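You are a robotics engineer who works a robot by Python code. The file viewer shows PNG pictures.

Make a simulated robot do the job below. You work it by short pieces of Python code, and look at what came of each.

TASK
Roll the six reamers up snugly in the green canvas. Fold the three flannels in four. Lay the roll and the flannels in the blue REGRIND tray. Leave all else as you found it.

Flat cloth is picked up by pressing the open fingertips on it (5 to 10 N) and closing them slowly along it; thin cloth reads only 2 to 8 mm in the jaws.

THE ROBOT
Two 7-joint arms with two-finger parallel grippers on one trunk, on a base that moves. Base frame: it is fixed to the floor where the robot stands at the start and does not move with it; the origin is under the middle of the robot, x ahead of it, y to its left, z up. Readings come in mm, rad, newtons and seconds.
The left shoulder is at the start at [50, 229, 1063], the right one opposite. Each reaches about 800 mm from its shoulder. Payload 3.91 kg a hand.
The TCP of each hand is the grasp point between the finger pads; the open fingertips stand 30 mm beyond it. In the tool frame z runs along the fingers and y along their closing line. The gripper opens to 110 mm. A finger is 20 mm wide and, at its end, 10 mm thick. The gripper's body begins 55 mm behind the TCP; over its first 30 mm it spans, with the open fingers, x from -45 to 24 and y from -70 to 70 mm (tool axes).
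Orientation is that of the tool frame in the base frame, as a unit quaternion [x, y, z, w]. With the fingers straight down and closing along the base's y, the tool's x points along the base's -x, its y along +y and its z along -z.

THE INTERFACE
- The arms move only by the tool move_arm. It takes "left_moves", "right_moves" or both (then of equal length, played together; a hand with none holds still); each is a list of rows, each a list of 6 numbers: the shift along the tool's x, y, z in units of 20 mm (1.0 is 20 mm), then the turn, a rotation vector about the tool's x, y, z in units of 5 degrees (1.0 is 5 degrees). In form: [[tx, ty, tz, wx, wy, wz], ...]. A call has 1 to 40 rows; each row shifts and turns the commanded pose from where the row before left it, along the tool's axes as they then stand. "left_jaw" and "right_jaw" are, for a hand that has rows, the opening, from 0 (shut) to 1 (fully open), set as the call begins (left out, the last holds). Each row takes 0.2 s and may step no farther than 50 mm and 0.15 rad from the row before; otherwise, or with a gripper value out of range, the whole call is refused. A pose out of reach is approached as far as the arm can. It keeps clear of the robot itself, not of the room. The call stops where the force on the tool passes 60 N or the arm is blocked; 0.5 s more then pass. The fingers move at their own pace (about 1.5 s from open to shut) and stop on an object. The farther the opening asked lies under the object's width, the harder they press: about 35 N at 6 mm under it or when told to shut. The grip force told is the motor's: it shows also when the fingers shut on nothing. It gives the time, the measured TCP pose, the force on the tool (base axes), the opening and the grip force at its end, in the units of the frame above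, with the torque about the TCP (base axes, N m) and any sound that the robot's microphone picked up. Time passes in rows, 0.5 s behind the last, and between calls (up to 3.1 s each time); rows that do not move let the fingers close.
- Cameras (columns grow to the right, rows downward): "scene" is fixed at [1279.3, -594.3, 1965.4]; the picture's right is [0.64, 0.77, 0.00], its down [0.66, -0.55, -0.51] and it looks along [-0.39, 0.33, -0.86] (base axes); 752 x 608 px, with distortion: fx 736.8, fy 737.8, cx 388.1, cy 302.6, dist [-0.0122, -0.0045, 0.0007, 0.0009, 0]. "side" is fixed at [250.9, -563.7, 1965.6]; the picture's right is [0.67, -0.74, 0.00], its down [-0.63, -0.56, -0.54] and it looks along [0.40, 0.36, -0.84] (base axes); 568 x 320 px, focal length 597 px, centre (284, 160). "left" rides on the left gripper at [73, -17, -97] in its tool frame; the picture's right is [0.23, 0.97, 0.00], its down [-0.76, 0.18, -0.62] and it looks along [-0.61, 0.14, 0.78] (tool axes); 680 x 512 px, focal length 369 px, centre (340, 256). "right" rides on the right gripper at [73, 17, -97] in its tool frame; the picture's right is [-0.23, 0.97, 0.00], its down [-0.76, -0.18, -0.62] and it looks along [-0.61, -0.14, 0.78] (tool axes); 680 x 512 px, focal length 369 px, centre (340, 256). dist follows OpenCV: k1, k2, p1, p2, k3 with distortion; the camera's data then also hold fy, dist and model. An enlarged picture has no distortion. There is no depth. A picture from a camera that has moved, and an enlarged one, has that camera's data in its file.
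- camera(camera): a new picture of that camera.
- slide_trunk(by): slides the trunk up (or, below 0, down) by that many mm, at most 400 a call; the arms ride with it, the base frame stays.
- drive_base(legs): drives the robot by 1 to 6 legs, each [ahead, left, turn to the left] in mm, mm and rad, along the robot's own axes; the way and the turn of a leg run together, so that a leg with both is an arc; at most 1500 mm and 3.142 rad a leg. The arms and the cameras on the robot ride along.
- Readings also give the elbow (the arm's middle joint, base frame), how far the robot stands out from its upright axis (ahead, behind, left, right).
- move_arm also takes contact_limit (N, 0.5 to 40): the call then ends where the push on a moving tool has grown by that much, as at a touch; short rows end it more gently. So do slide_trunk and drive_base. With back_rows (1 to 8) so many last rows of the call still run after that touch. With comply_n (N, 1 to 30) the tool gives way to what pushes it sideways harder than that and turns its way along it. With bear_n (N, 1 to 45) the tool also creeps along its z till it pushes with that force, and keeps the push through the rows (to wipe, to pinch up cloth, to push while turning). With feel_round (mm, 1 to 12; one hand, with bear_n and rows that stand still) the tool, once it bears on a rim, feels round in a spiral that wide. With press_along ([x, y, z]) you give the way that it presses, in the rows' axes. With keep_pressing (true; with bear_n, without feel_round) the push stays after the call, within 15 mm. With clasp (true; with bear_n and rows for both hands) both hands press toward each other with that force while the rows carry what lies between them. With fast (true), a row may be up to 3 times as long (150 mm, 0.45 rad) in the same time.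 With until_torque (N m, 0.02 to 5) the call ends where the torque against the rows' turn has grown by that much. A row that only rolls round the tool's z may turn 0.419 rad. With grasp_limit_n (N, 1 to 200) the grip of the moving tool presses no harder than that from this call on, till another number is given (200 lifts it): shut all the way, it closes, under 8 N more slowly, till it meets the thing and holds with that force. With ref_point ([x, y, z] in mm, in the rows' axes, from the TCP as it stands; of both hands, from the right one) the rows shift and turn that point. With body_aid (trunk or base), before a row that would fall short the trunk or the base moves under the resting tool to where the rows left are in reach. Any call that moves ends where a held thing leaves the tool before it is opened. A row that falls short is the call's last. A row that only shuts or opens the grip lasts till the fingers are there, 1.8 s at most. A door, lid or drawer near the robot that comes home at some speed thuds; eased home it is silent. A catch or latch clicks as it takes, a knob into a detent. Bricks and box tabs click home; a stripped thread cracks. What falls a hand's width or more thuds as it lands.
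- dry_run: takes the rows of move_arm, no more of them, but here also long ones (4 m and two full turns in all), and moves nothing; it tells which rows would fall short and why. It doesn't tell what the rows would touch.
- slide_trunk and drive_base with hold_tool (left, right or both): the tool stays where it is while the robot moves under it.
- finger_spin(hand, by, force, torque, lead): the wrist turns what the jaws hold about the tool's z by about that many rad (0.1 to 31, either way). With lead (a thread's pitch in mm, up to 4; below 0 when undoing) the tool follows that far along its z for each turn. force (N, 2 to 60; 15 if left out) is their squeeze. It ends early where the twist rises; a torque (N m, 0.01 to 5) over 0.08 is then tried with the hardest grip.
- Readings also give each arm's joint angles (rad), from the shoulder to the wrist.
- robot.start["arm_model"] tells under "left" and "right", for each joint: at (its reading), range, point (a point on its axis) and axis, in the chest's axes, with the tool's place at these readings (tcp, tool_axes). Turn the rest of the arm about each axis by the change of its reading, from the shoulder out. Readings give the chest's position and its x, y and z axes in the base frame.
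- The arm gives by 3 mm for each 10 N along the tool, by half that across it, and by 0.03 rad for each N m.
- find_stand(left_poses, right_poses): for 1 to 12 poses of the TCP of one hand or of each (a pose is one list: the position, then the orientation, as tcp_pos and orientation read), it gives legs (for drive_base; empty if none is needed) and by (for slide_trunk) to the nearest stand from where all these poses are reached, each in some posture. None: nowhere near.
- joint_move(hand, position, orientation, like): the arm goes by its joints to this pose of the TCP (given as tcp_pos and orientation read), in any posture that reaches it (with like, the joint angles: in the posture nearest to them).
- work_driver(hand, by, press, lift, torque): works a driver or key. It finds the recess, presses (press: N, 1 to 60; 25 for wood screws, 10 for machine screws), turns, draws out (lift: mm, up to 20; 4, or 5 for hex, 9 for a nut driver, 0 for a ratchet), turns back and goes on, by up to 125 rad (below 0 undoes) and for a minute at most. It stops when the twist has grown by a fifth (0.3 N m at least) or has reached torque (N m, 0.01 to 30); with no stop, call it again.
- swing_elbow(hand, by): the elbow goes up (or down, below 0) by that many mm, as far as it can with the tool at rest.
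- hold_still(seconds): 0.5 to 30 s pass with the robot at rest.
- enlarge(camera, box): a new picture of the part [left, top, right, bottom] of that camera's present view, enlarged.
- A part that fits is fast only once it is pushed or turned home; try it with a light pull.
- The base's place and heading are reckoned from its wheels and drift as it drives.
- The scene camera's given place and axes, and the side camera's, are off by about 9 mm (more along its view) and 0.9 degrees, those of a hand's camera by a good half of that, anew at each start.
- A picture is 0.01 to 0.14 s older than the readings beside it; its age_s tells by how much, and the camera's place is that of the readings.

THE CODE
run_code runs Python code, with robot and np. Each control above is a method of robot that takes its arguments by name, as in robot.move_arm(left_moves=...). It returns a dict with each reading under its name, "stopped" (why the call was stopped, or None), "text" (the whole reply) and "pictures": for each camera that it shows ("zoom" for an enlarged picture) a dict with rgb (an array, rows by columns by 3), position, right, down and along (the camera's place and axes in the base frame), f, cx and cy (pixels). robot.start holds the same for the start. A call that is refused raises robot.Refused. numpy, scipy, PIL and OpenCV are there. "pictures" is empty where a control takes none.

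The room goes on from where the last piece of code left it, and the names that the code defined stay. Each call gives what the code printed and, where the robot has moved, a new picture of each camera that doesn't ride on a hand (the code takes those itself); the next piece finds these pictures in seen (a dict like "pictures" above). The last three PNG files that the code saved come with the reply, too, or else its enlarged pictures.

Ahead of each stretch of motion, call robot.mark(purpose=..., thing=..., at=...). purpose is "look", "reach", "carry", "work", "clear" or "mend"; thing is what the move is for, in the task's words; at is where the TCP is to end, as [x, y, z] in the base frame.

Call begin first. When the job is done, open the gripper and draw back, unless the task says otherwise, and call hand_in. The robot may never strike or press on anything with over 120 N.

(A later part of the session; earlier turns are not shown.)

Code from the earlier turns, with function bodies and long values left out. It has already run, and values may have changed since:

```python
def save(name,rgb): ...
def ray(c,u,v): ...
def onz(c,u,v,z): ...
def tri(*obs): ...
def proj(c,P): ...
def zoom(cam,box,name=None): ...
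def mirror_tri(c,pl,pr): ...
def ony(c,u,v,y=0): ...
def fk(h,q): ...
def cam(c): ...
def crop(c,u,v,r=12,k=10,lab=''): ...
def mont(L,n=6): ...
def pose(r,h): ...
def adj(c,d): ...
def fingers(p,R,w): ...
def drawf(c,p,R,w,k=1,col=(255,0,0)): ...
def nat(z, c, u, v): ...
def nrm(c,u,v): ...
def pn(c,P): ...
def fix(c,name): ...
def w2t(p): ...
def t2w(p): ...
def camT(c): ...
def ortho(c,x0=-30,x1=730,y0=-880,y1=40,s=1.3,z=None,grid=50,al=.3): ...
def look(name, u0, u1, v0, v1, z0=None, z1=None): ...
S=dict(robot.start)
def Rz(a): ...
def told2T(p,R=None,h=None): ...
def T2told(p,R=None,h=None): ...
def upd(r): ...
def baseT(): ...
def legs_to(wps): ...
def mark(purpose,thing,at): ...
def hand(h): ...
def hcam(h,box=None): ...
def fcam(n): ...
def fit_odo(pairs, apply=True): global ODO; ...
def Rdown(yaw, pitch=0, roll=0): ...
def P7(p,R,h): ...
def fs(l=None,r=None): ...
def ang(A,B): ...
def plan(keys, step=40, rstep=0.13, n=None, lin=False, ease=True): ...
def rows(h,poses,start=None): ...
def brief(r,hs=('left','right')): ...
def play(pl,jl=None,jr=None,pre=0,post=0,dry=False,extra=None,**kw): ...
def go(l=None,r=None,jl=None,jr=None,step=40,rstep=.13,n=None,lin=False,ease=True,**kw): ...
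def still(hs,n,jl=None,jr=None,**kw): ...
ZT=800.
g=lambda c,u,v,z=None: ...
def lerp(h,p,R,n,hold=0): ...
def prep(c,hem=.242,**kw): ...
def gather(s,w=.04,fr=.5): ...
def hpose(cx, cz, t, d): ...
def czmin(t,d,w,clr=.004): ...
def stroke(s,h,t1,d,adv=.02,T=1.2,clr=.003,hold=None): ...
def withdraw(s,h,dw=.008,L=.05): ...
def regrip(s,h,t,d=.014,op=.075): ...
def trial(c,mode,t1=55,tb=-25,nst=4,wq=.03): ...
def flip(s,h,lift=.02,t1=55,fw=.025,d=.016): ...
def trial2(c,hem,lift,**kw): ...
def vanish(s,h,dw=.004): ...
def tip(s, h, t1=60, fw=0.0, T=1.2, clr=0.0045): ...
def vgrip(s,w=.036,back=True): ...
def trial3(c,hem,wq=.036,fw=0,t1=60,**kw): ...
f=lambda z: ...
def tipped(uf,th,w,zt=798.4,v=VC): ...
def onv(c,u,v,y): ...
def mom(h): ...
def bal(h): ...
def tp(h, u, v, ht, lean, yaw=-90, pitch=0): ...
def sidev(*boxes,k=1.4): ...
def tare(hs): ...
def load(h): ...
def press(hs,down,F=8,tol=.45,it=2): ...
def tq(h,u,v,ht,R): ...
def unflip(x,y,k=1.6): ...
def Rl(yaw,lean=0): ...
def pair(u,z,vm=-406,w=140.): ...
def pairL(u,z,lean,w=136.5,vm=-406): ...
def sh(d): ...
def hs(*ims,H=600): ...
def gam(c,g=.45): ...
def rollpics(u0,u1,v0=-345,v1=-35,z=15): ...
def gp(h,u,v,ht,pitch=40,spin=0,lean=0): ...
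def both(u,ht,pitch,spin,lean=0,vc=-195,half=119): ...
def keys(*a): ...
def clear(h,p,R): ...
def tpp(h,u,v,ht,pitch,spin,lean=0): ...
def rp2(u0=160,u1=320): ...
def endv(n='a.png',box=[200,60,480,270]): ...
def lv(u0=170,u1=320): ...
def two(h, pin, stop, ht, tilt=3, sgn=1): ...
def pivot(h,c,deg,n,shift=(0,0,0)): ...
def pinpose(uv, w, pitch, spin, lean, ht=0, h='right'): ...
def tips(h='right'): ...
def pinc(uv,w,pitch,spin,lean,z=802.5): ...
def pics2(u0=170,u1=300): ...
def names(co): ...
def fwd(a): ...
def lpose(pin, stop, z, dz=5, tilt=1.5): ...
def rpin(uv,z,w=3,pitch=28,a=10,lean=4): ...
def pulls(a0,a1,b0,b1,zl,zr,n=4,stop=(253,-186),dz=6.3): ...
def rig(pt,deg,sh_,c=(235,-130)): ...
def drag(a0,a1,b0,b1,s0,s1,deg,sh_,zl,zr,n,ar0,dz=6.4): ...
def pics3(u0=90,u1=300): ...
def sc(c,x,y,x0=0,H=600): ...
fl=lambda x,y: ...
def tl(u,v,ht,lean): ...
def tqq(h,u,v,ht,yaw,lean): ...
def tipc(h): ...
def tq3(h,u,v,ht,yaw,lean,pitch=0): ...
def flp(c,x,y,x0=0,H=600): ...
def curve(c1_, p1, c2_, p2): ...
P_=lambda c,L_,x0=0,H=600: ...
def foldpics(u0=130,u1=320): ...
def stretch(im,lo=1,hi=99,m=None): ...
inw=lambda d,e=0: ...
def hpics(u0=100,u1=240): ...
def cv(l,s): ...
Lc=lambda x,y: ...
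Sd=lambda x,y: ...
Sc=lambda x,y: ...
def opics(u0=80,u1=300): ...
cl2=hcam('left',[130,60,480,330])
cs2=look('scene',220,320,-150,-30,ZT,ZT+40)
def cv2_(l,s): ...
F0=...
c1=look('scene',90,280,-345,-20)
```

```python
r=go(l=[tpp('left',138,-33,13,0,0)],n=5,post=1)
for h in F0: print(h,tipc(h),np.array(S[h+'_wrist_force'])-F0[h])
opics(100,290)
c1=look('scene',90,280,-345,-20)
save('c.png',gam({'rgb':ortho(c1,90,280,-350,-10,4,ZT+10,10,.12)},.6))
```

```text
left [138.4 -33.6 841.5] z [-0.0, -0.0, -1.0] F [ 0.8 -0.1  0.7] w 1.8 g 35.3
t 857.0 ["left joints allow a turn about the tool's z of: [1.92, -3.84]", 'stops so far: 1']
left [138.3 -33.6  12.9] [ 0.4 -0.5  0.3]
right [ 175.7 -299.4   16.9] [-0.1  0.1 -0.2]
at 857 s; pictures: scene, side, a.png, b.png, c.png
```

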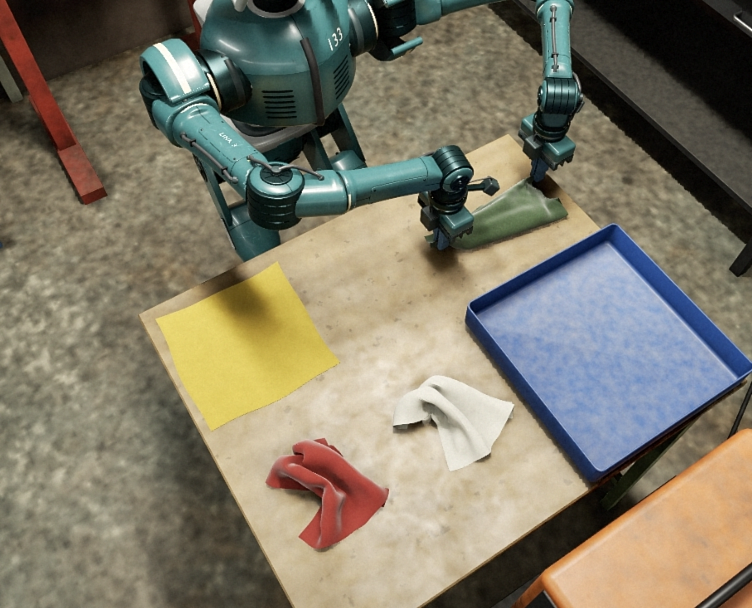

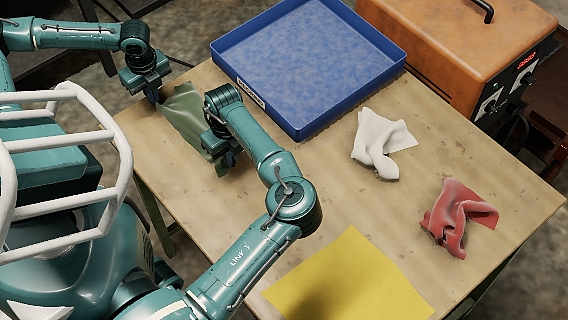

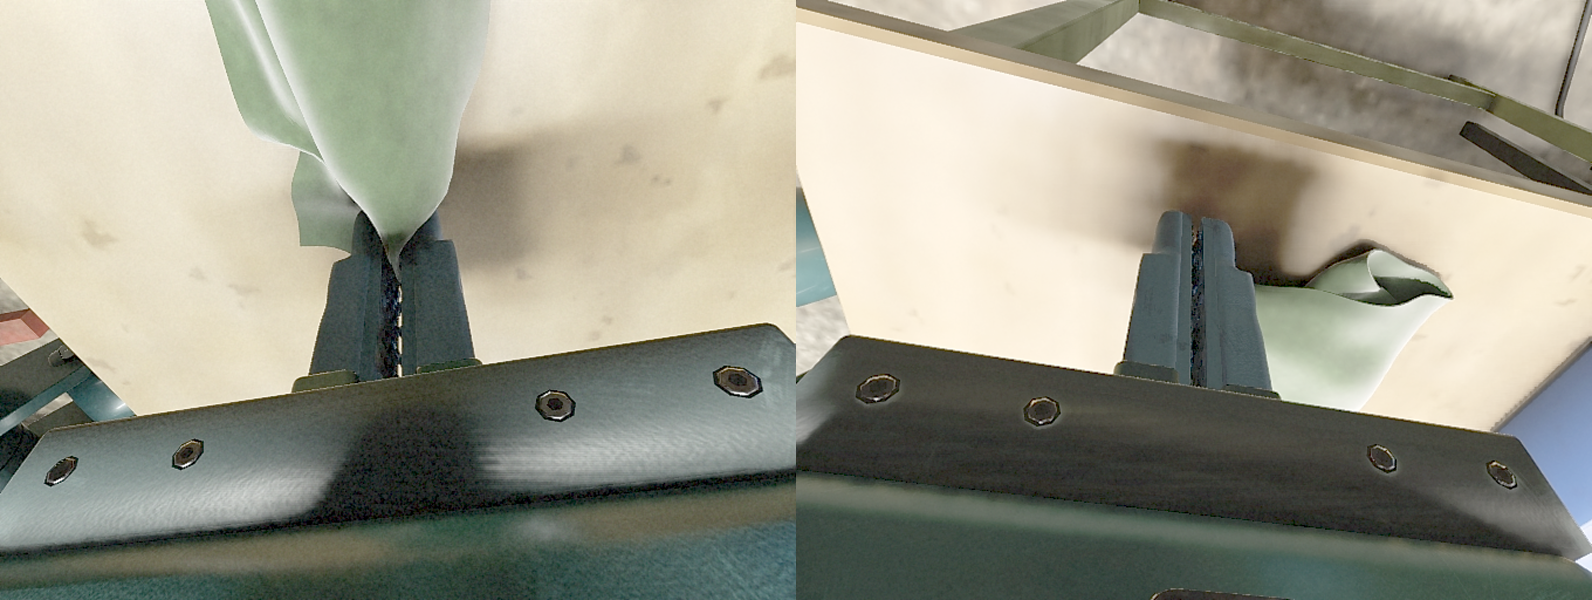

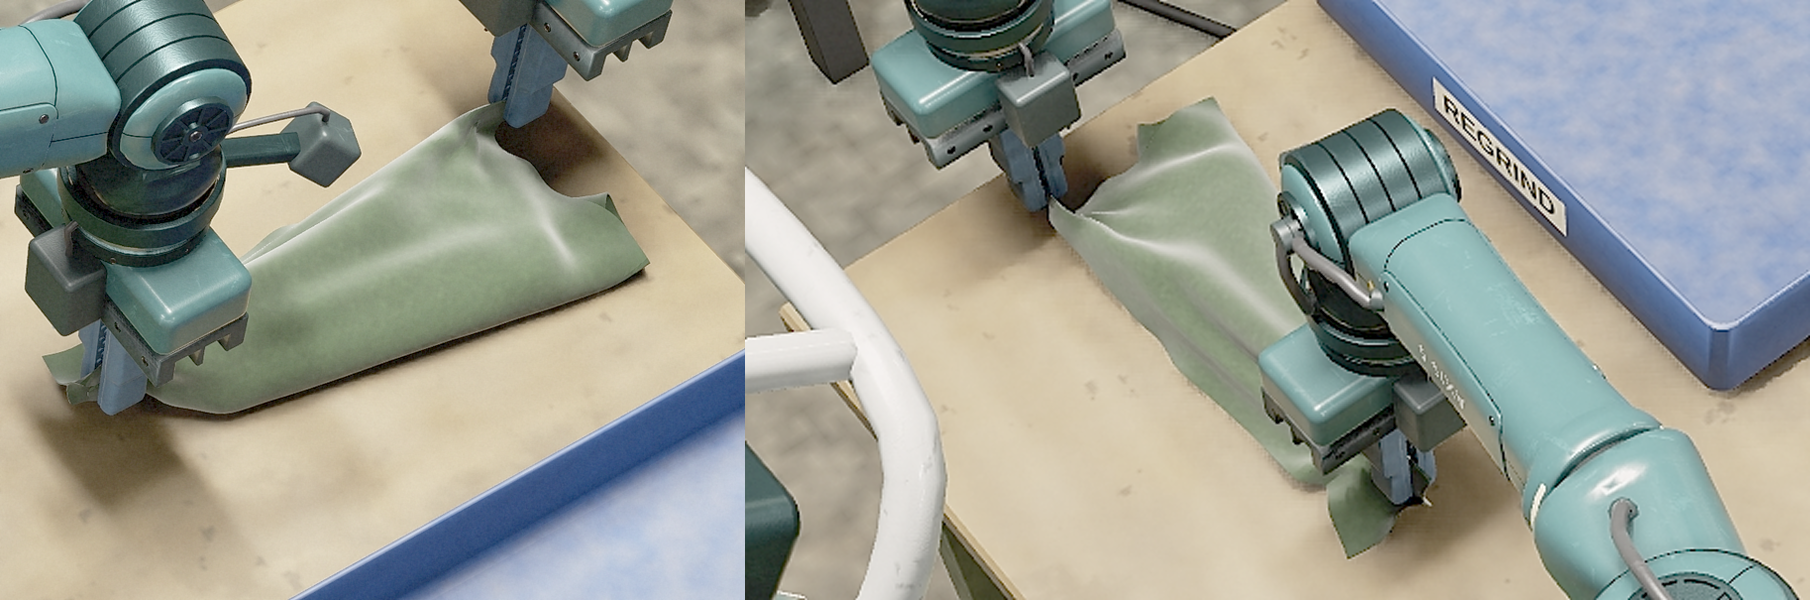

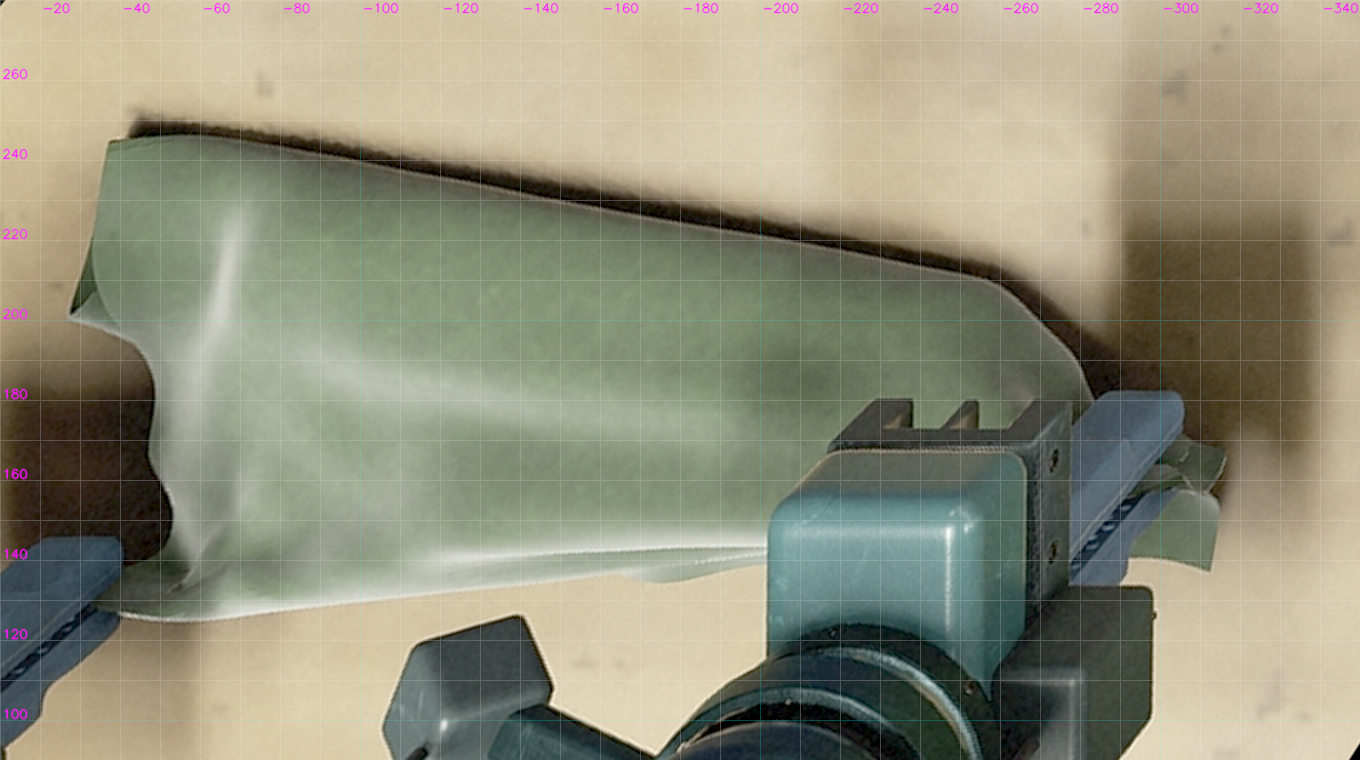

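```python
r=go(l=[tpp('left',141,-38,6,0,0)],n=2)
r=still(['left'],2,jl=18)
mark('reach','left end of the roll',(219,-62,ZT+80))
r=go(l=[tpp('left',141,-27,18,0,0),tqq('left',165,-38,52,-94,0),tqq('left',219,-60,50,-101,0)],step=[9,20,22],post=0)
r=still(['left'],2,jl=66)
cl=hcam('left')
save('a.png',hs(gam(hcam('left',[150,30,520,330]),.42),gam(look('side',130,260,-170,-20,ZT,ZT+40),.5)))
c1=look('scene',90,280,-345,-20)
save('c.png',np.vstack([gam({'rgb':ortho(c,110,270,-350,-10,4,ZT+z,10,.12)},.55) for c,z in((c1,10),(cl,6))]))
```

```text
left [140.8 -38.  835. ] z [-0.0, 0.0, -1.0] F [0.5 0.3 0.8] w 1.8 g 34.7
t 857.9 ["left joints allow a turn about the tool's z of: [1.92, -3.84]", 'stops so far: 1']
left [140.4 -37.8 834.6] z [0.0, 0.01, -1.0] F [0.2 0.4 0.7] w 18.0 g 0.1
t 858.9 ["left joints allow a turn about the tool's z of: [1.92, -3.84]", 'stops so far: 1']
left [219.7 -59.9 878.3] z [0.0, -0.01, -1.0] F [0.5 0.5 0.7] w 18.0 g 0.0
t 860.9 ["left joints allow a turn about the tool's z of: [1.745, -4.189]", 'stops so far: 1']
left [219.6 -59.6 879. ] z [0.0, -0.01, -1.0] F [0.4 0.2 0.6] w 66.3 g 0.1
t 862.0 ["left joints allow a turn about the tool's z of: [1.745, -4.189]", 'stops so far: 1']
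at 862 s; pictures: scene, side, a.png, c.png
```

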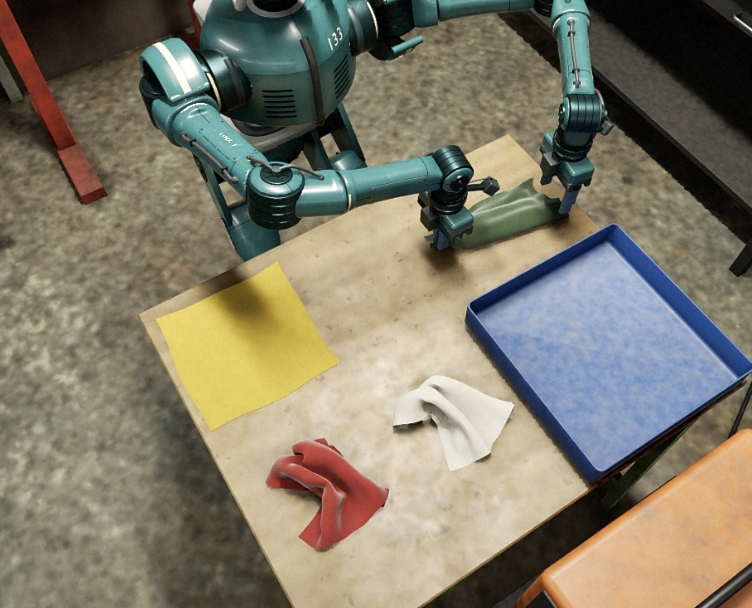

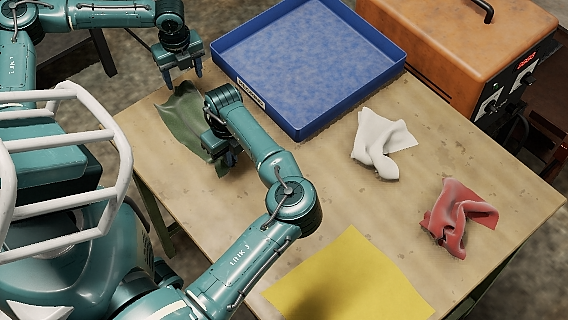

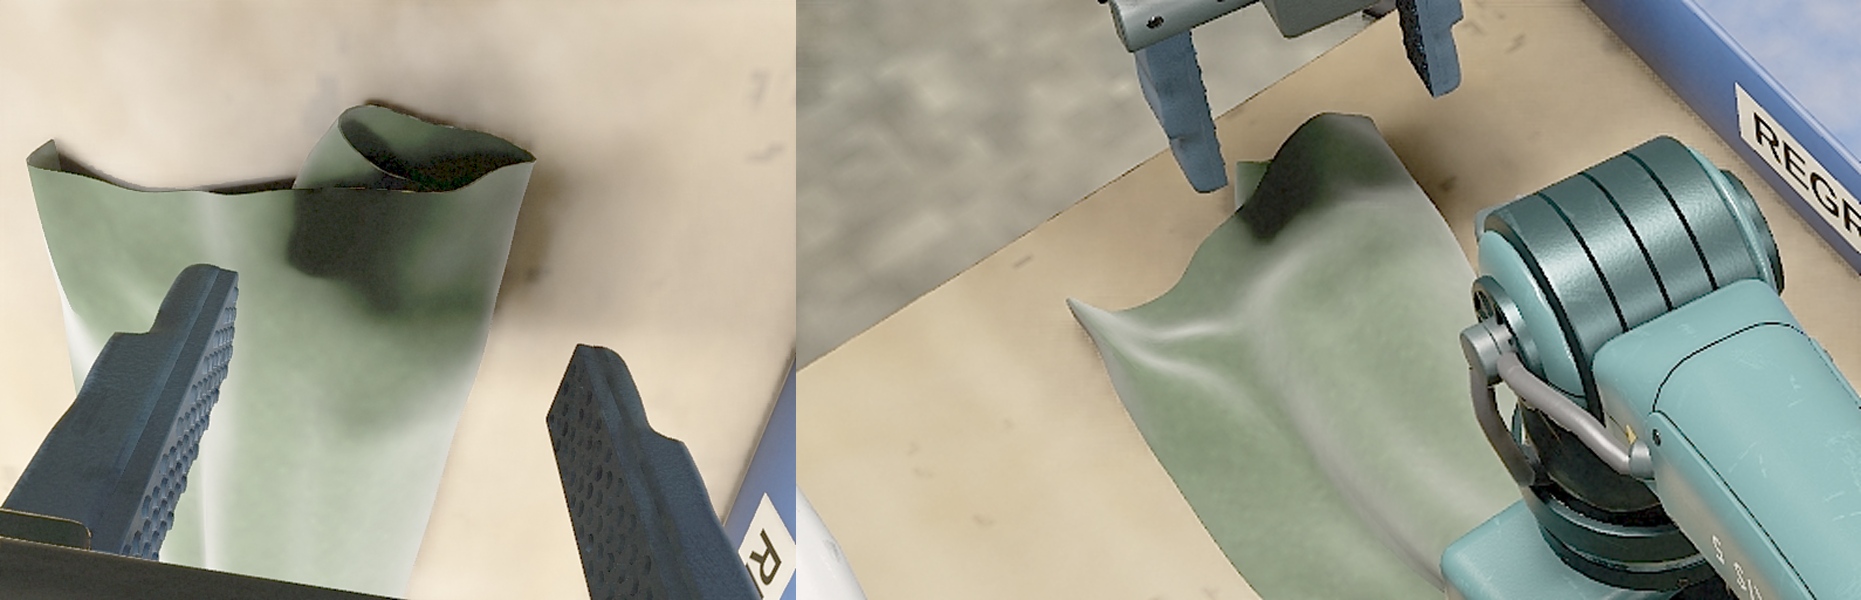

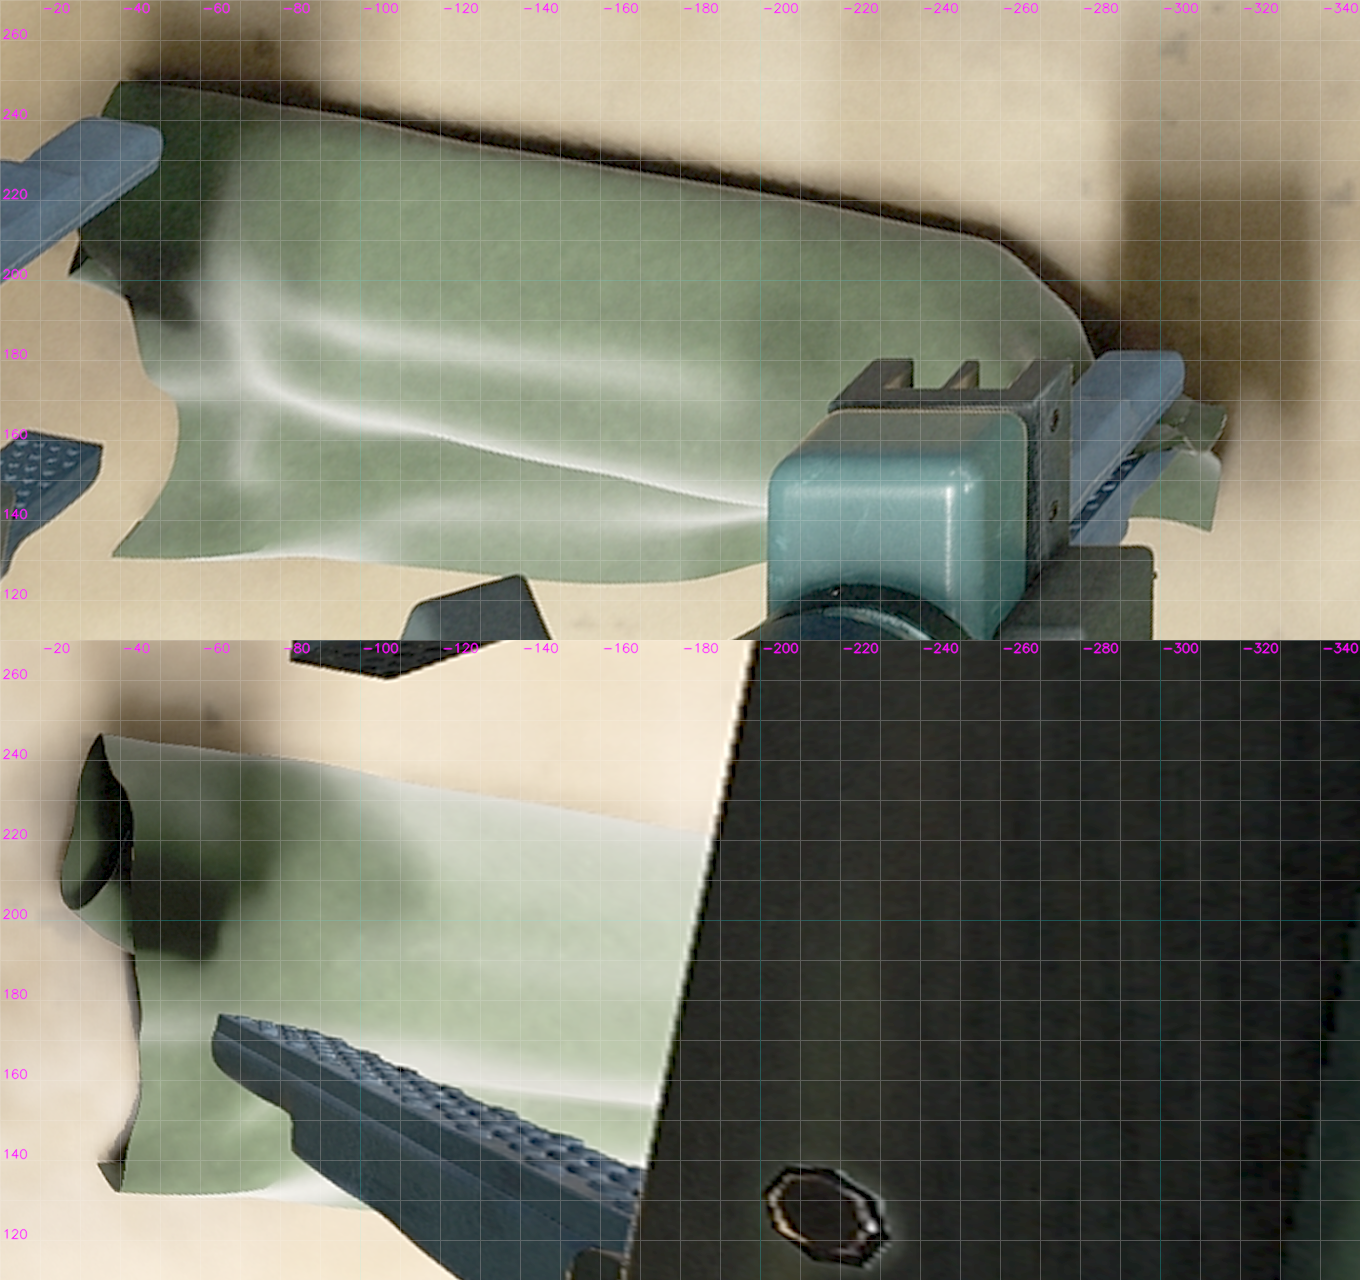

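```python
mark('work','left end of the roll',(212,-58,ZT+30))
r=go(l=[tqq('left',213,-58,22,-101,0),tqq('left',213,-58,4,-101,0)],step=[16,7],jl=75)
press(['left'],5,F=4,it=1)
inw=lambda d,e=0,n=1:[[d*a/20,e*a/20,0,0,0,0] for a in(.4,.35,.25)]+[[0]*6]*n
r=upd(robot.move_arm(left_moves=inw(0,-2),left_jaw=36/110,bear_n=3));brief(r,['left'])
save('a.png',hs(gam(hcam('left',[170,50,500,330]),.38),gam(look('side',130,260,-170,-20,ZT,ZT+40),.5)))
save('b.png',hs(gam(look('scene',110,270,-320,-20,ZT,ZT+40),.55),H=700))
```

```text
left [211.9 -58.3 832.3] z [-0.0, 0.0, -1.0] F [0.4 0.4 0.6] w 75.3 g 0.0
t 863.4 ["left joints allow a turn about the tool's z of: [1.745, -4.189]", 'stops so far: 1']
left [212.3 -58.1 827.7] z [-0.0, 0.0, -1.0] F [0.1 0.3 2.9] w 75.3 g 0.4
t 864.7 ["left joints allow a turn about the tool's z of: [1.745, -4.189]", 'stops so far: 1']
left balance 0.78 N 2.3 corr 0.13
left balance 0.71 N 2.6 corr 0.14
left [211.  -58.1 828. ] z [-0.0, 0.01, -1.0] F [-0.1  0.5  3.5] w 33.9 g 0.8
t 867.6 ["left joints allow a turn about the tool's z of: [1.745, -4.189]", 'stops so far: 1']
at 869 s; pictures: scene, side, a.png, b.png
```

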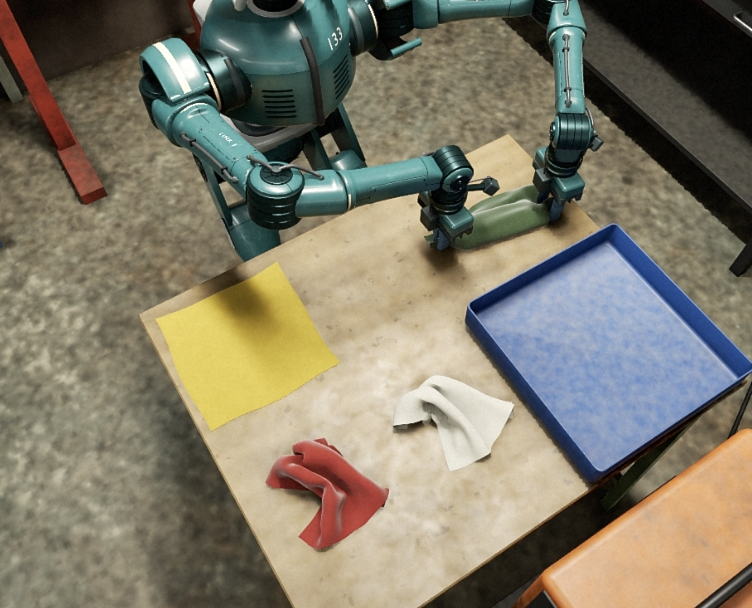

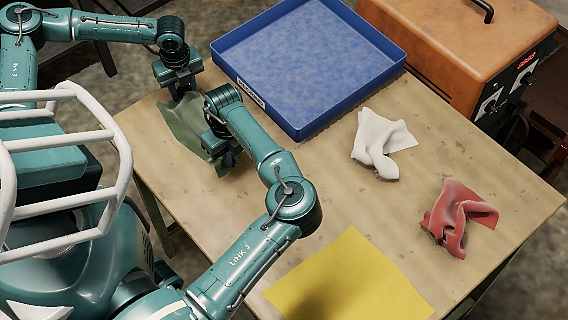

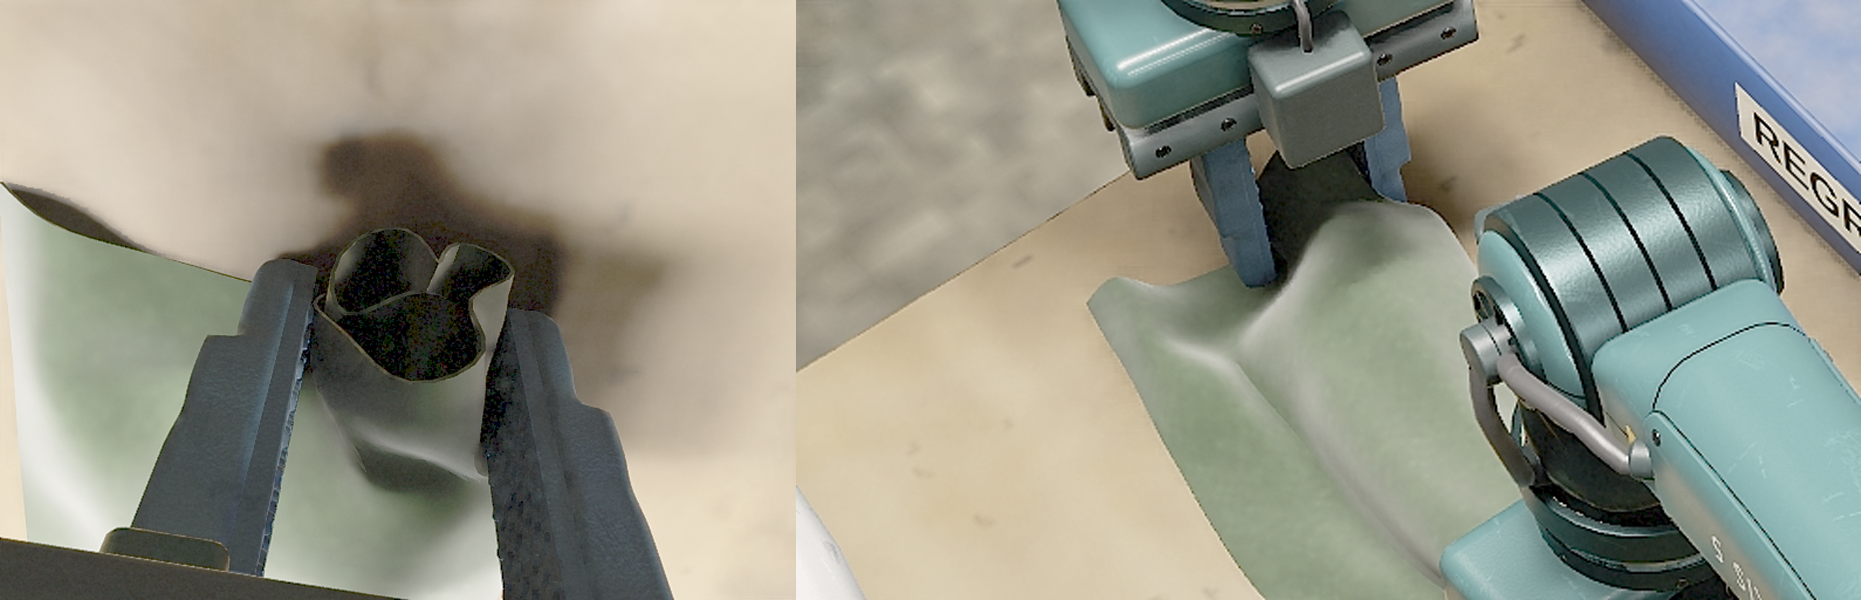

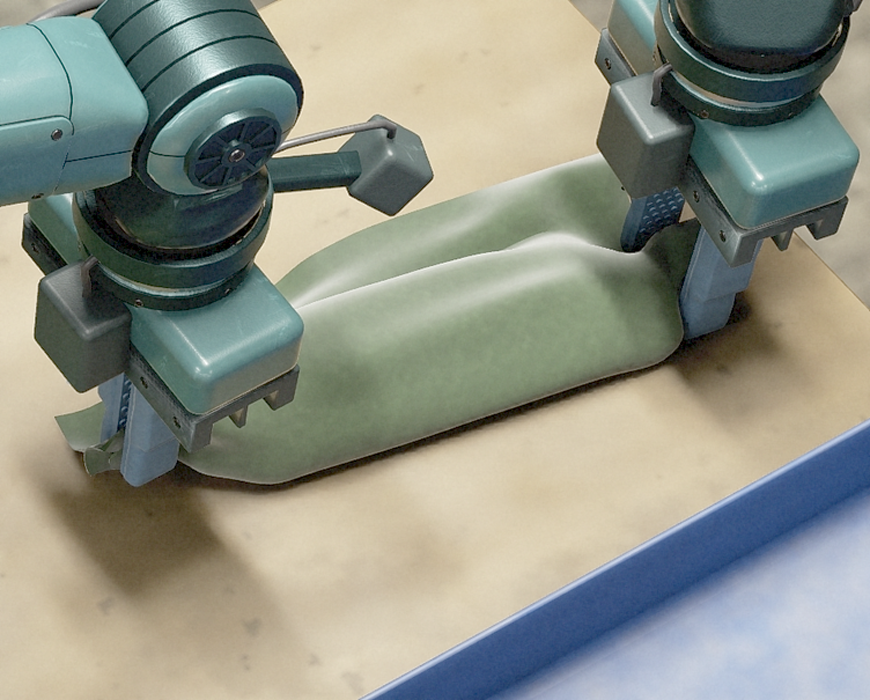

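```python
r=upd(robot.move_arm(left_moves=inw(-1.5,0,3),left_jaw=0,bear_n=2.5));brief(r,['left'])
save('c.png',hs(gam(hcam('left',[170,50,500,330]),.38),H=500))
assert S['left_gripper_width']<8
mark('work','roll',(200,-58,ZT+75))
pL,RL=hand('left');pr,Rr=hand('right')
r=go(l=[(pL+[-2,1,20],RL),tqq('left',202,-57,44,-97,0)],r=[(pr+[2,0,10],Rr),tpp('right',183,-300,46,0,0)],step=[6,7],post=2)
print(load('left'),load('right'),tipc('left'),tipc('right'))
hpics(110,250)
```

```text
left [210.1 -58.8 828. ] z [-0.0, 0.0, -1.0] F [0.5 0.7 3.1] w 5.1 g 8.5
t 877.4 ["left joints allow a turn about the tool's z of: [1.745, -4.014]", 'stops so far: 1']
left [202.8 -57.8 871.2] z [-0.01, -0.01, -1.0] F [ 0.  -2.2 -3.7] w 4.8 g 7.0
right [ 183.4 -299.4  877.3] z [0.0, -0.0, -1.0] F [-0.2  2.5 -4.3] w 3.6 g 34.8
t 880.1 ["left joints allow a turn about the tool's z of: [1.92, -4.014]", "right joints allow a turn about the tool's z of: [3.491, -2.793]", 'stops so far: 1']
(np.float64(-0.008913279457221795), np.float64(-4.312991060667656)) (np.float64(0.0017537259823918608), np.float64(-4.78923659343106)) [202.7 -58.   42.6] [ 183.5 -299.5   44.8]
at 880 s; pictures: scene, side, c.png, a.png, b.png
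```

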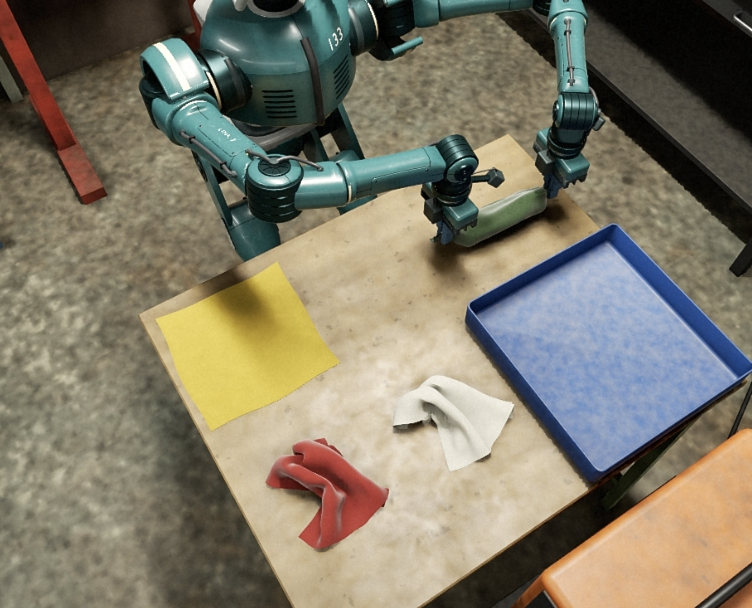

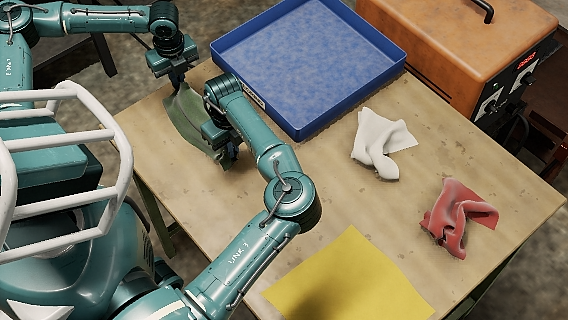

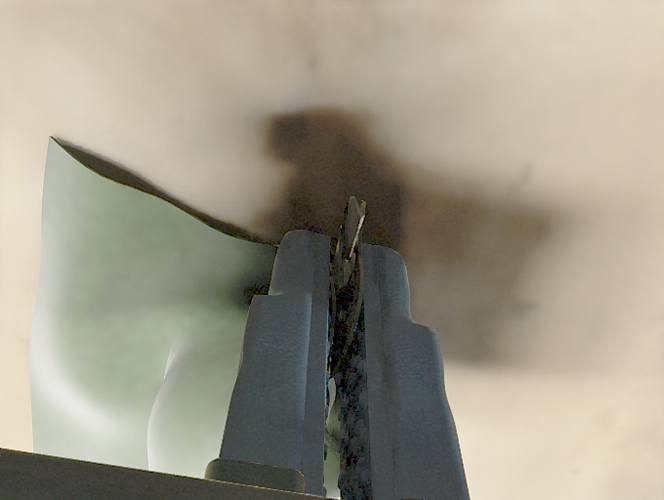

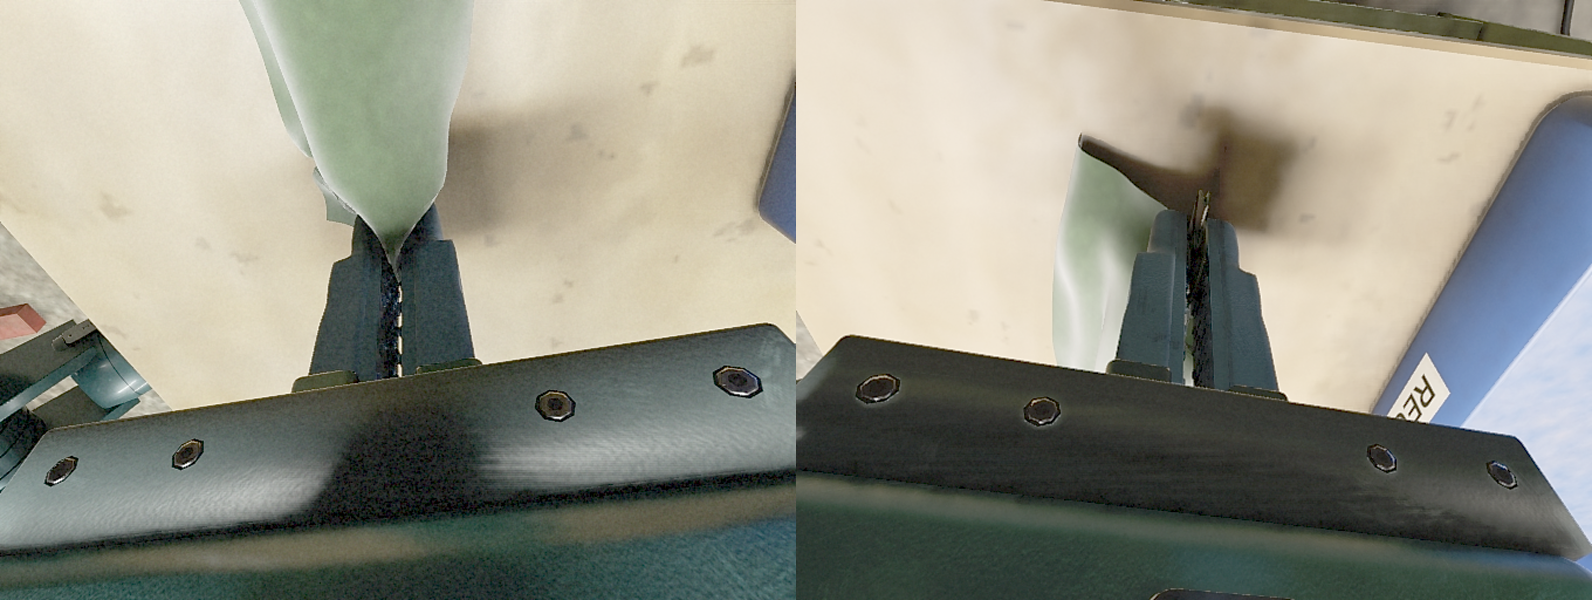

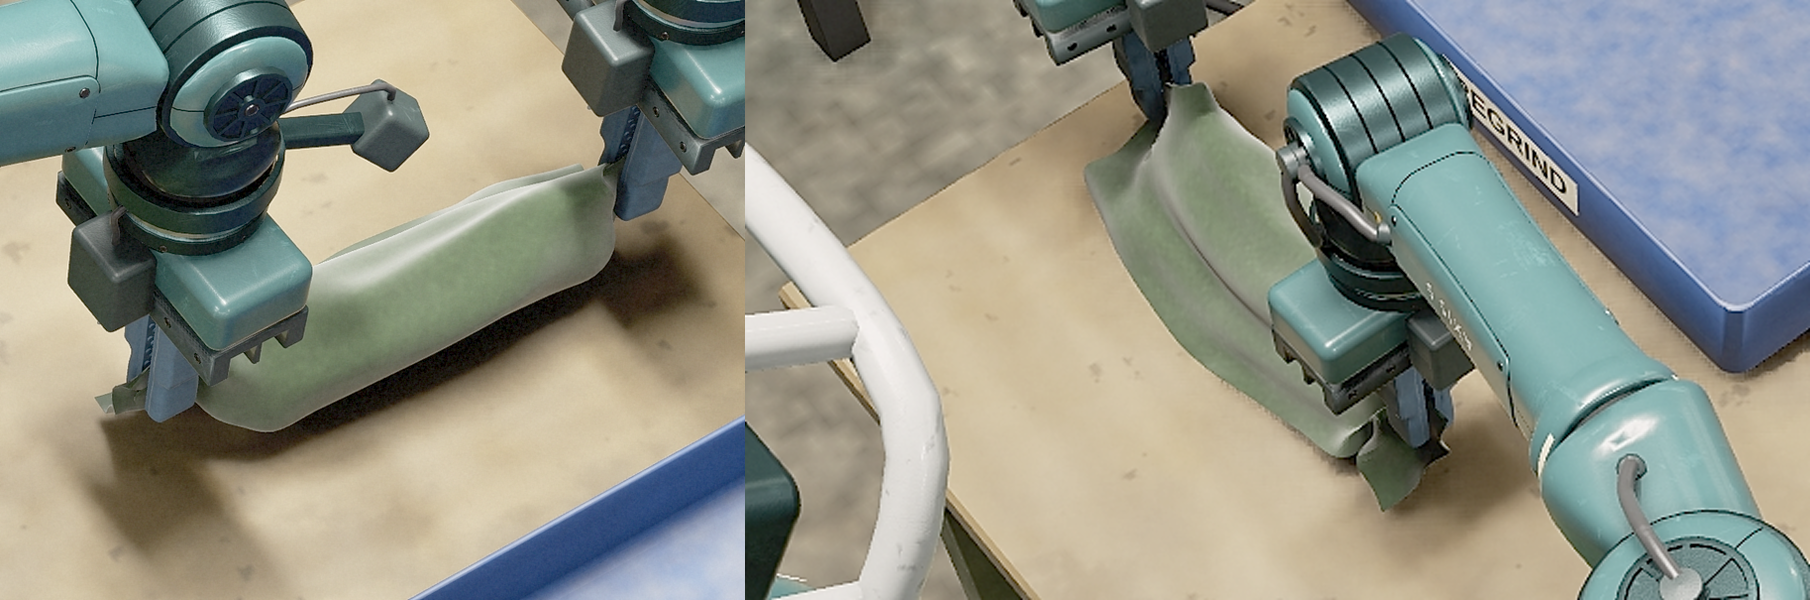

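```python
r=go(l=[tpp('left',200,-55.5,76,0,0)],r=[tpp('right',198,-301,80,0,0)],step=9,post=2)
print(load('left'),load('right'),tipc('left'),tipc('right'))
hpics(120,260)
```

```text
left [199.  -55.8 904.1] z [0.01, 0.0, -1.0] F [ 0.5 -2.9 -3.6] w 4.8 g 7.8
right [ 197.9 -300.5  912.3] z [0.0, -0.0, -1.0] F [-0.4  2.9 -4.1] w 3.6 g 35.6
t 881.8 ["left joints allow a turn about the tool's z of: [1.92, -3.84]", "right joints allow a turn about the tool's z of: [3.316, -2.793]", 'stops so far: 1']
(np.float64(0.0534214109043841), np.float64(-4.19469417805987)) (np.float64(-0.002473002163191702), np.float64(-4.587277552294393)) [199.2 -55.7  75.5] [ 198.  -300.6   79.8]
at 883 s; pictures: scene, side, a.png, b.png
```

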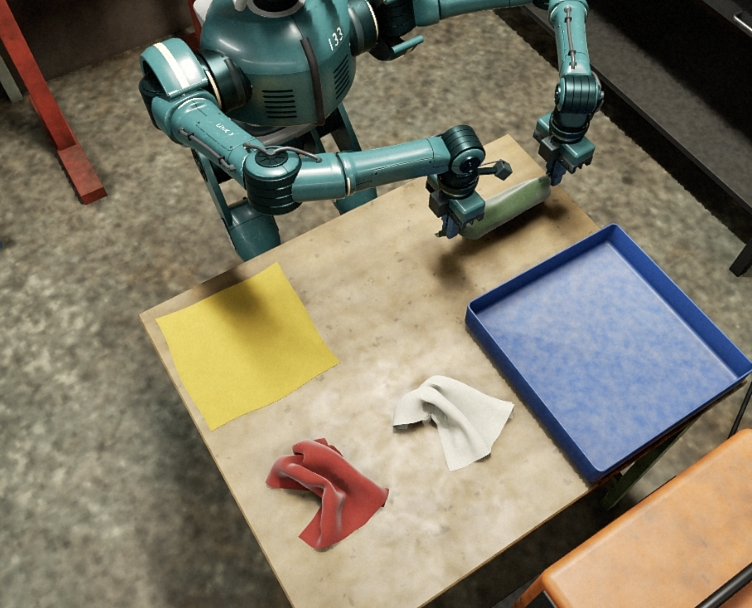

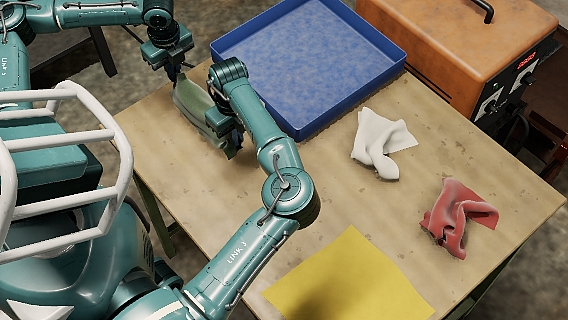

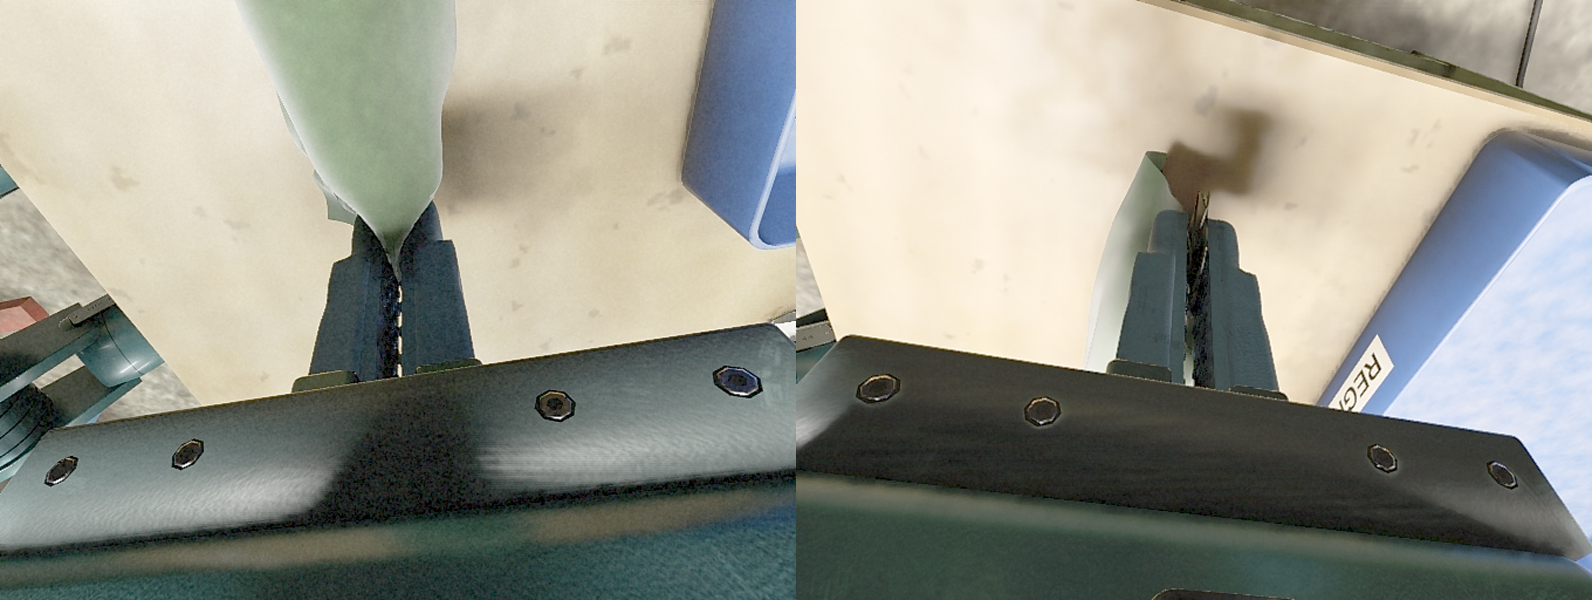

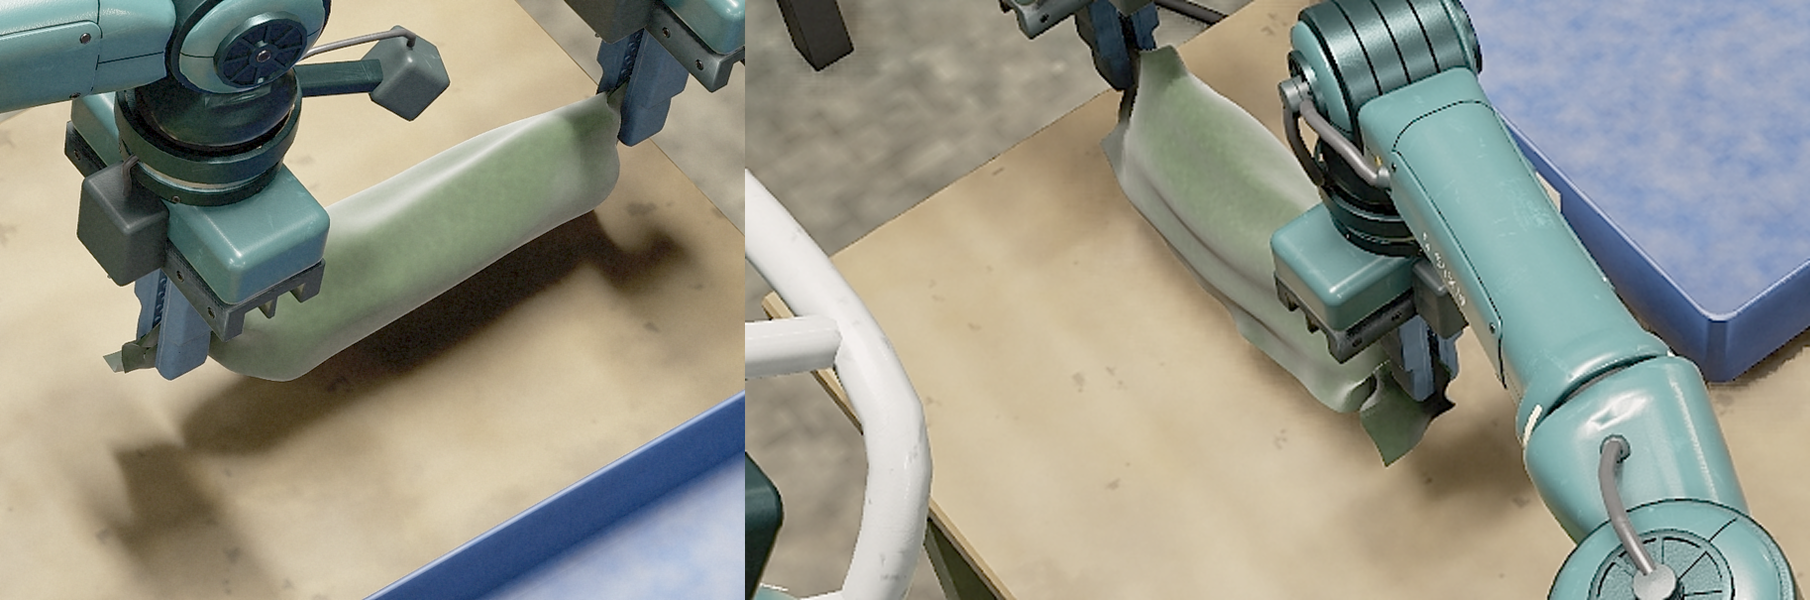

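```python
mark('work','roll',(128,-56,ZT+72))
Kl=[tpp('left',175,-55.5,62,0,0),tpp('left',130,-55.5,41,0,0)];Kr=[tpp('right',174,-301,65,0,0),tpp('right',129,-301,43,0,0)]
r=go(l=Kl,r=Kr,step=8,post=1)
print(load('left'),load('right'),tipc('left'),tipc('right'))
hpics(60,200)
```

```text
left [129.8 -55.1 870.2] z [0.0, -0.0, -1.0] F [ 0.3 -3.3 -3.6] w 4.8 g 6.8
right [ 129.2 -301.   875.5] z [-0.01, 0.0, -1.0] F [-0.2  3.2 -4. ] w 3.6 g 34.9
t 885.9 ["left joints allow a turn about the tool's z of: [2.094, -3.84]", "right joints allow a turn about the tool's z of: [3.316, -2.967]", 'stops so far: 1']
(np.float64(0.005843082646968653), np.float64(-4.205725985541988)) (np.float64(0.012645352897248224), np.float64(-4.504961363126154)) [129.9 -55.2  41.6] [ 129. -301.   43.]
at 888 s; pictures: scene, side, a.png, b.png
```

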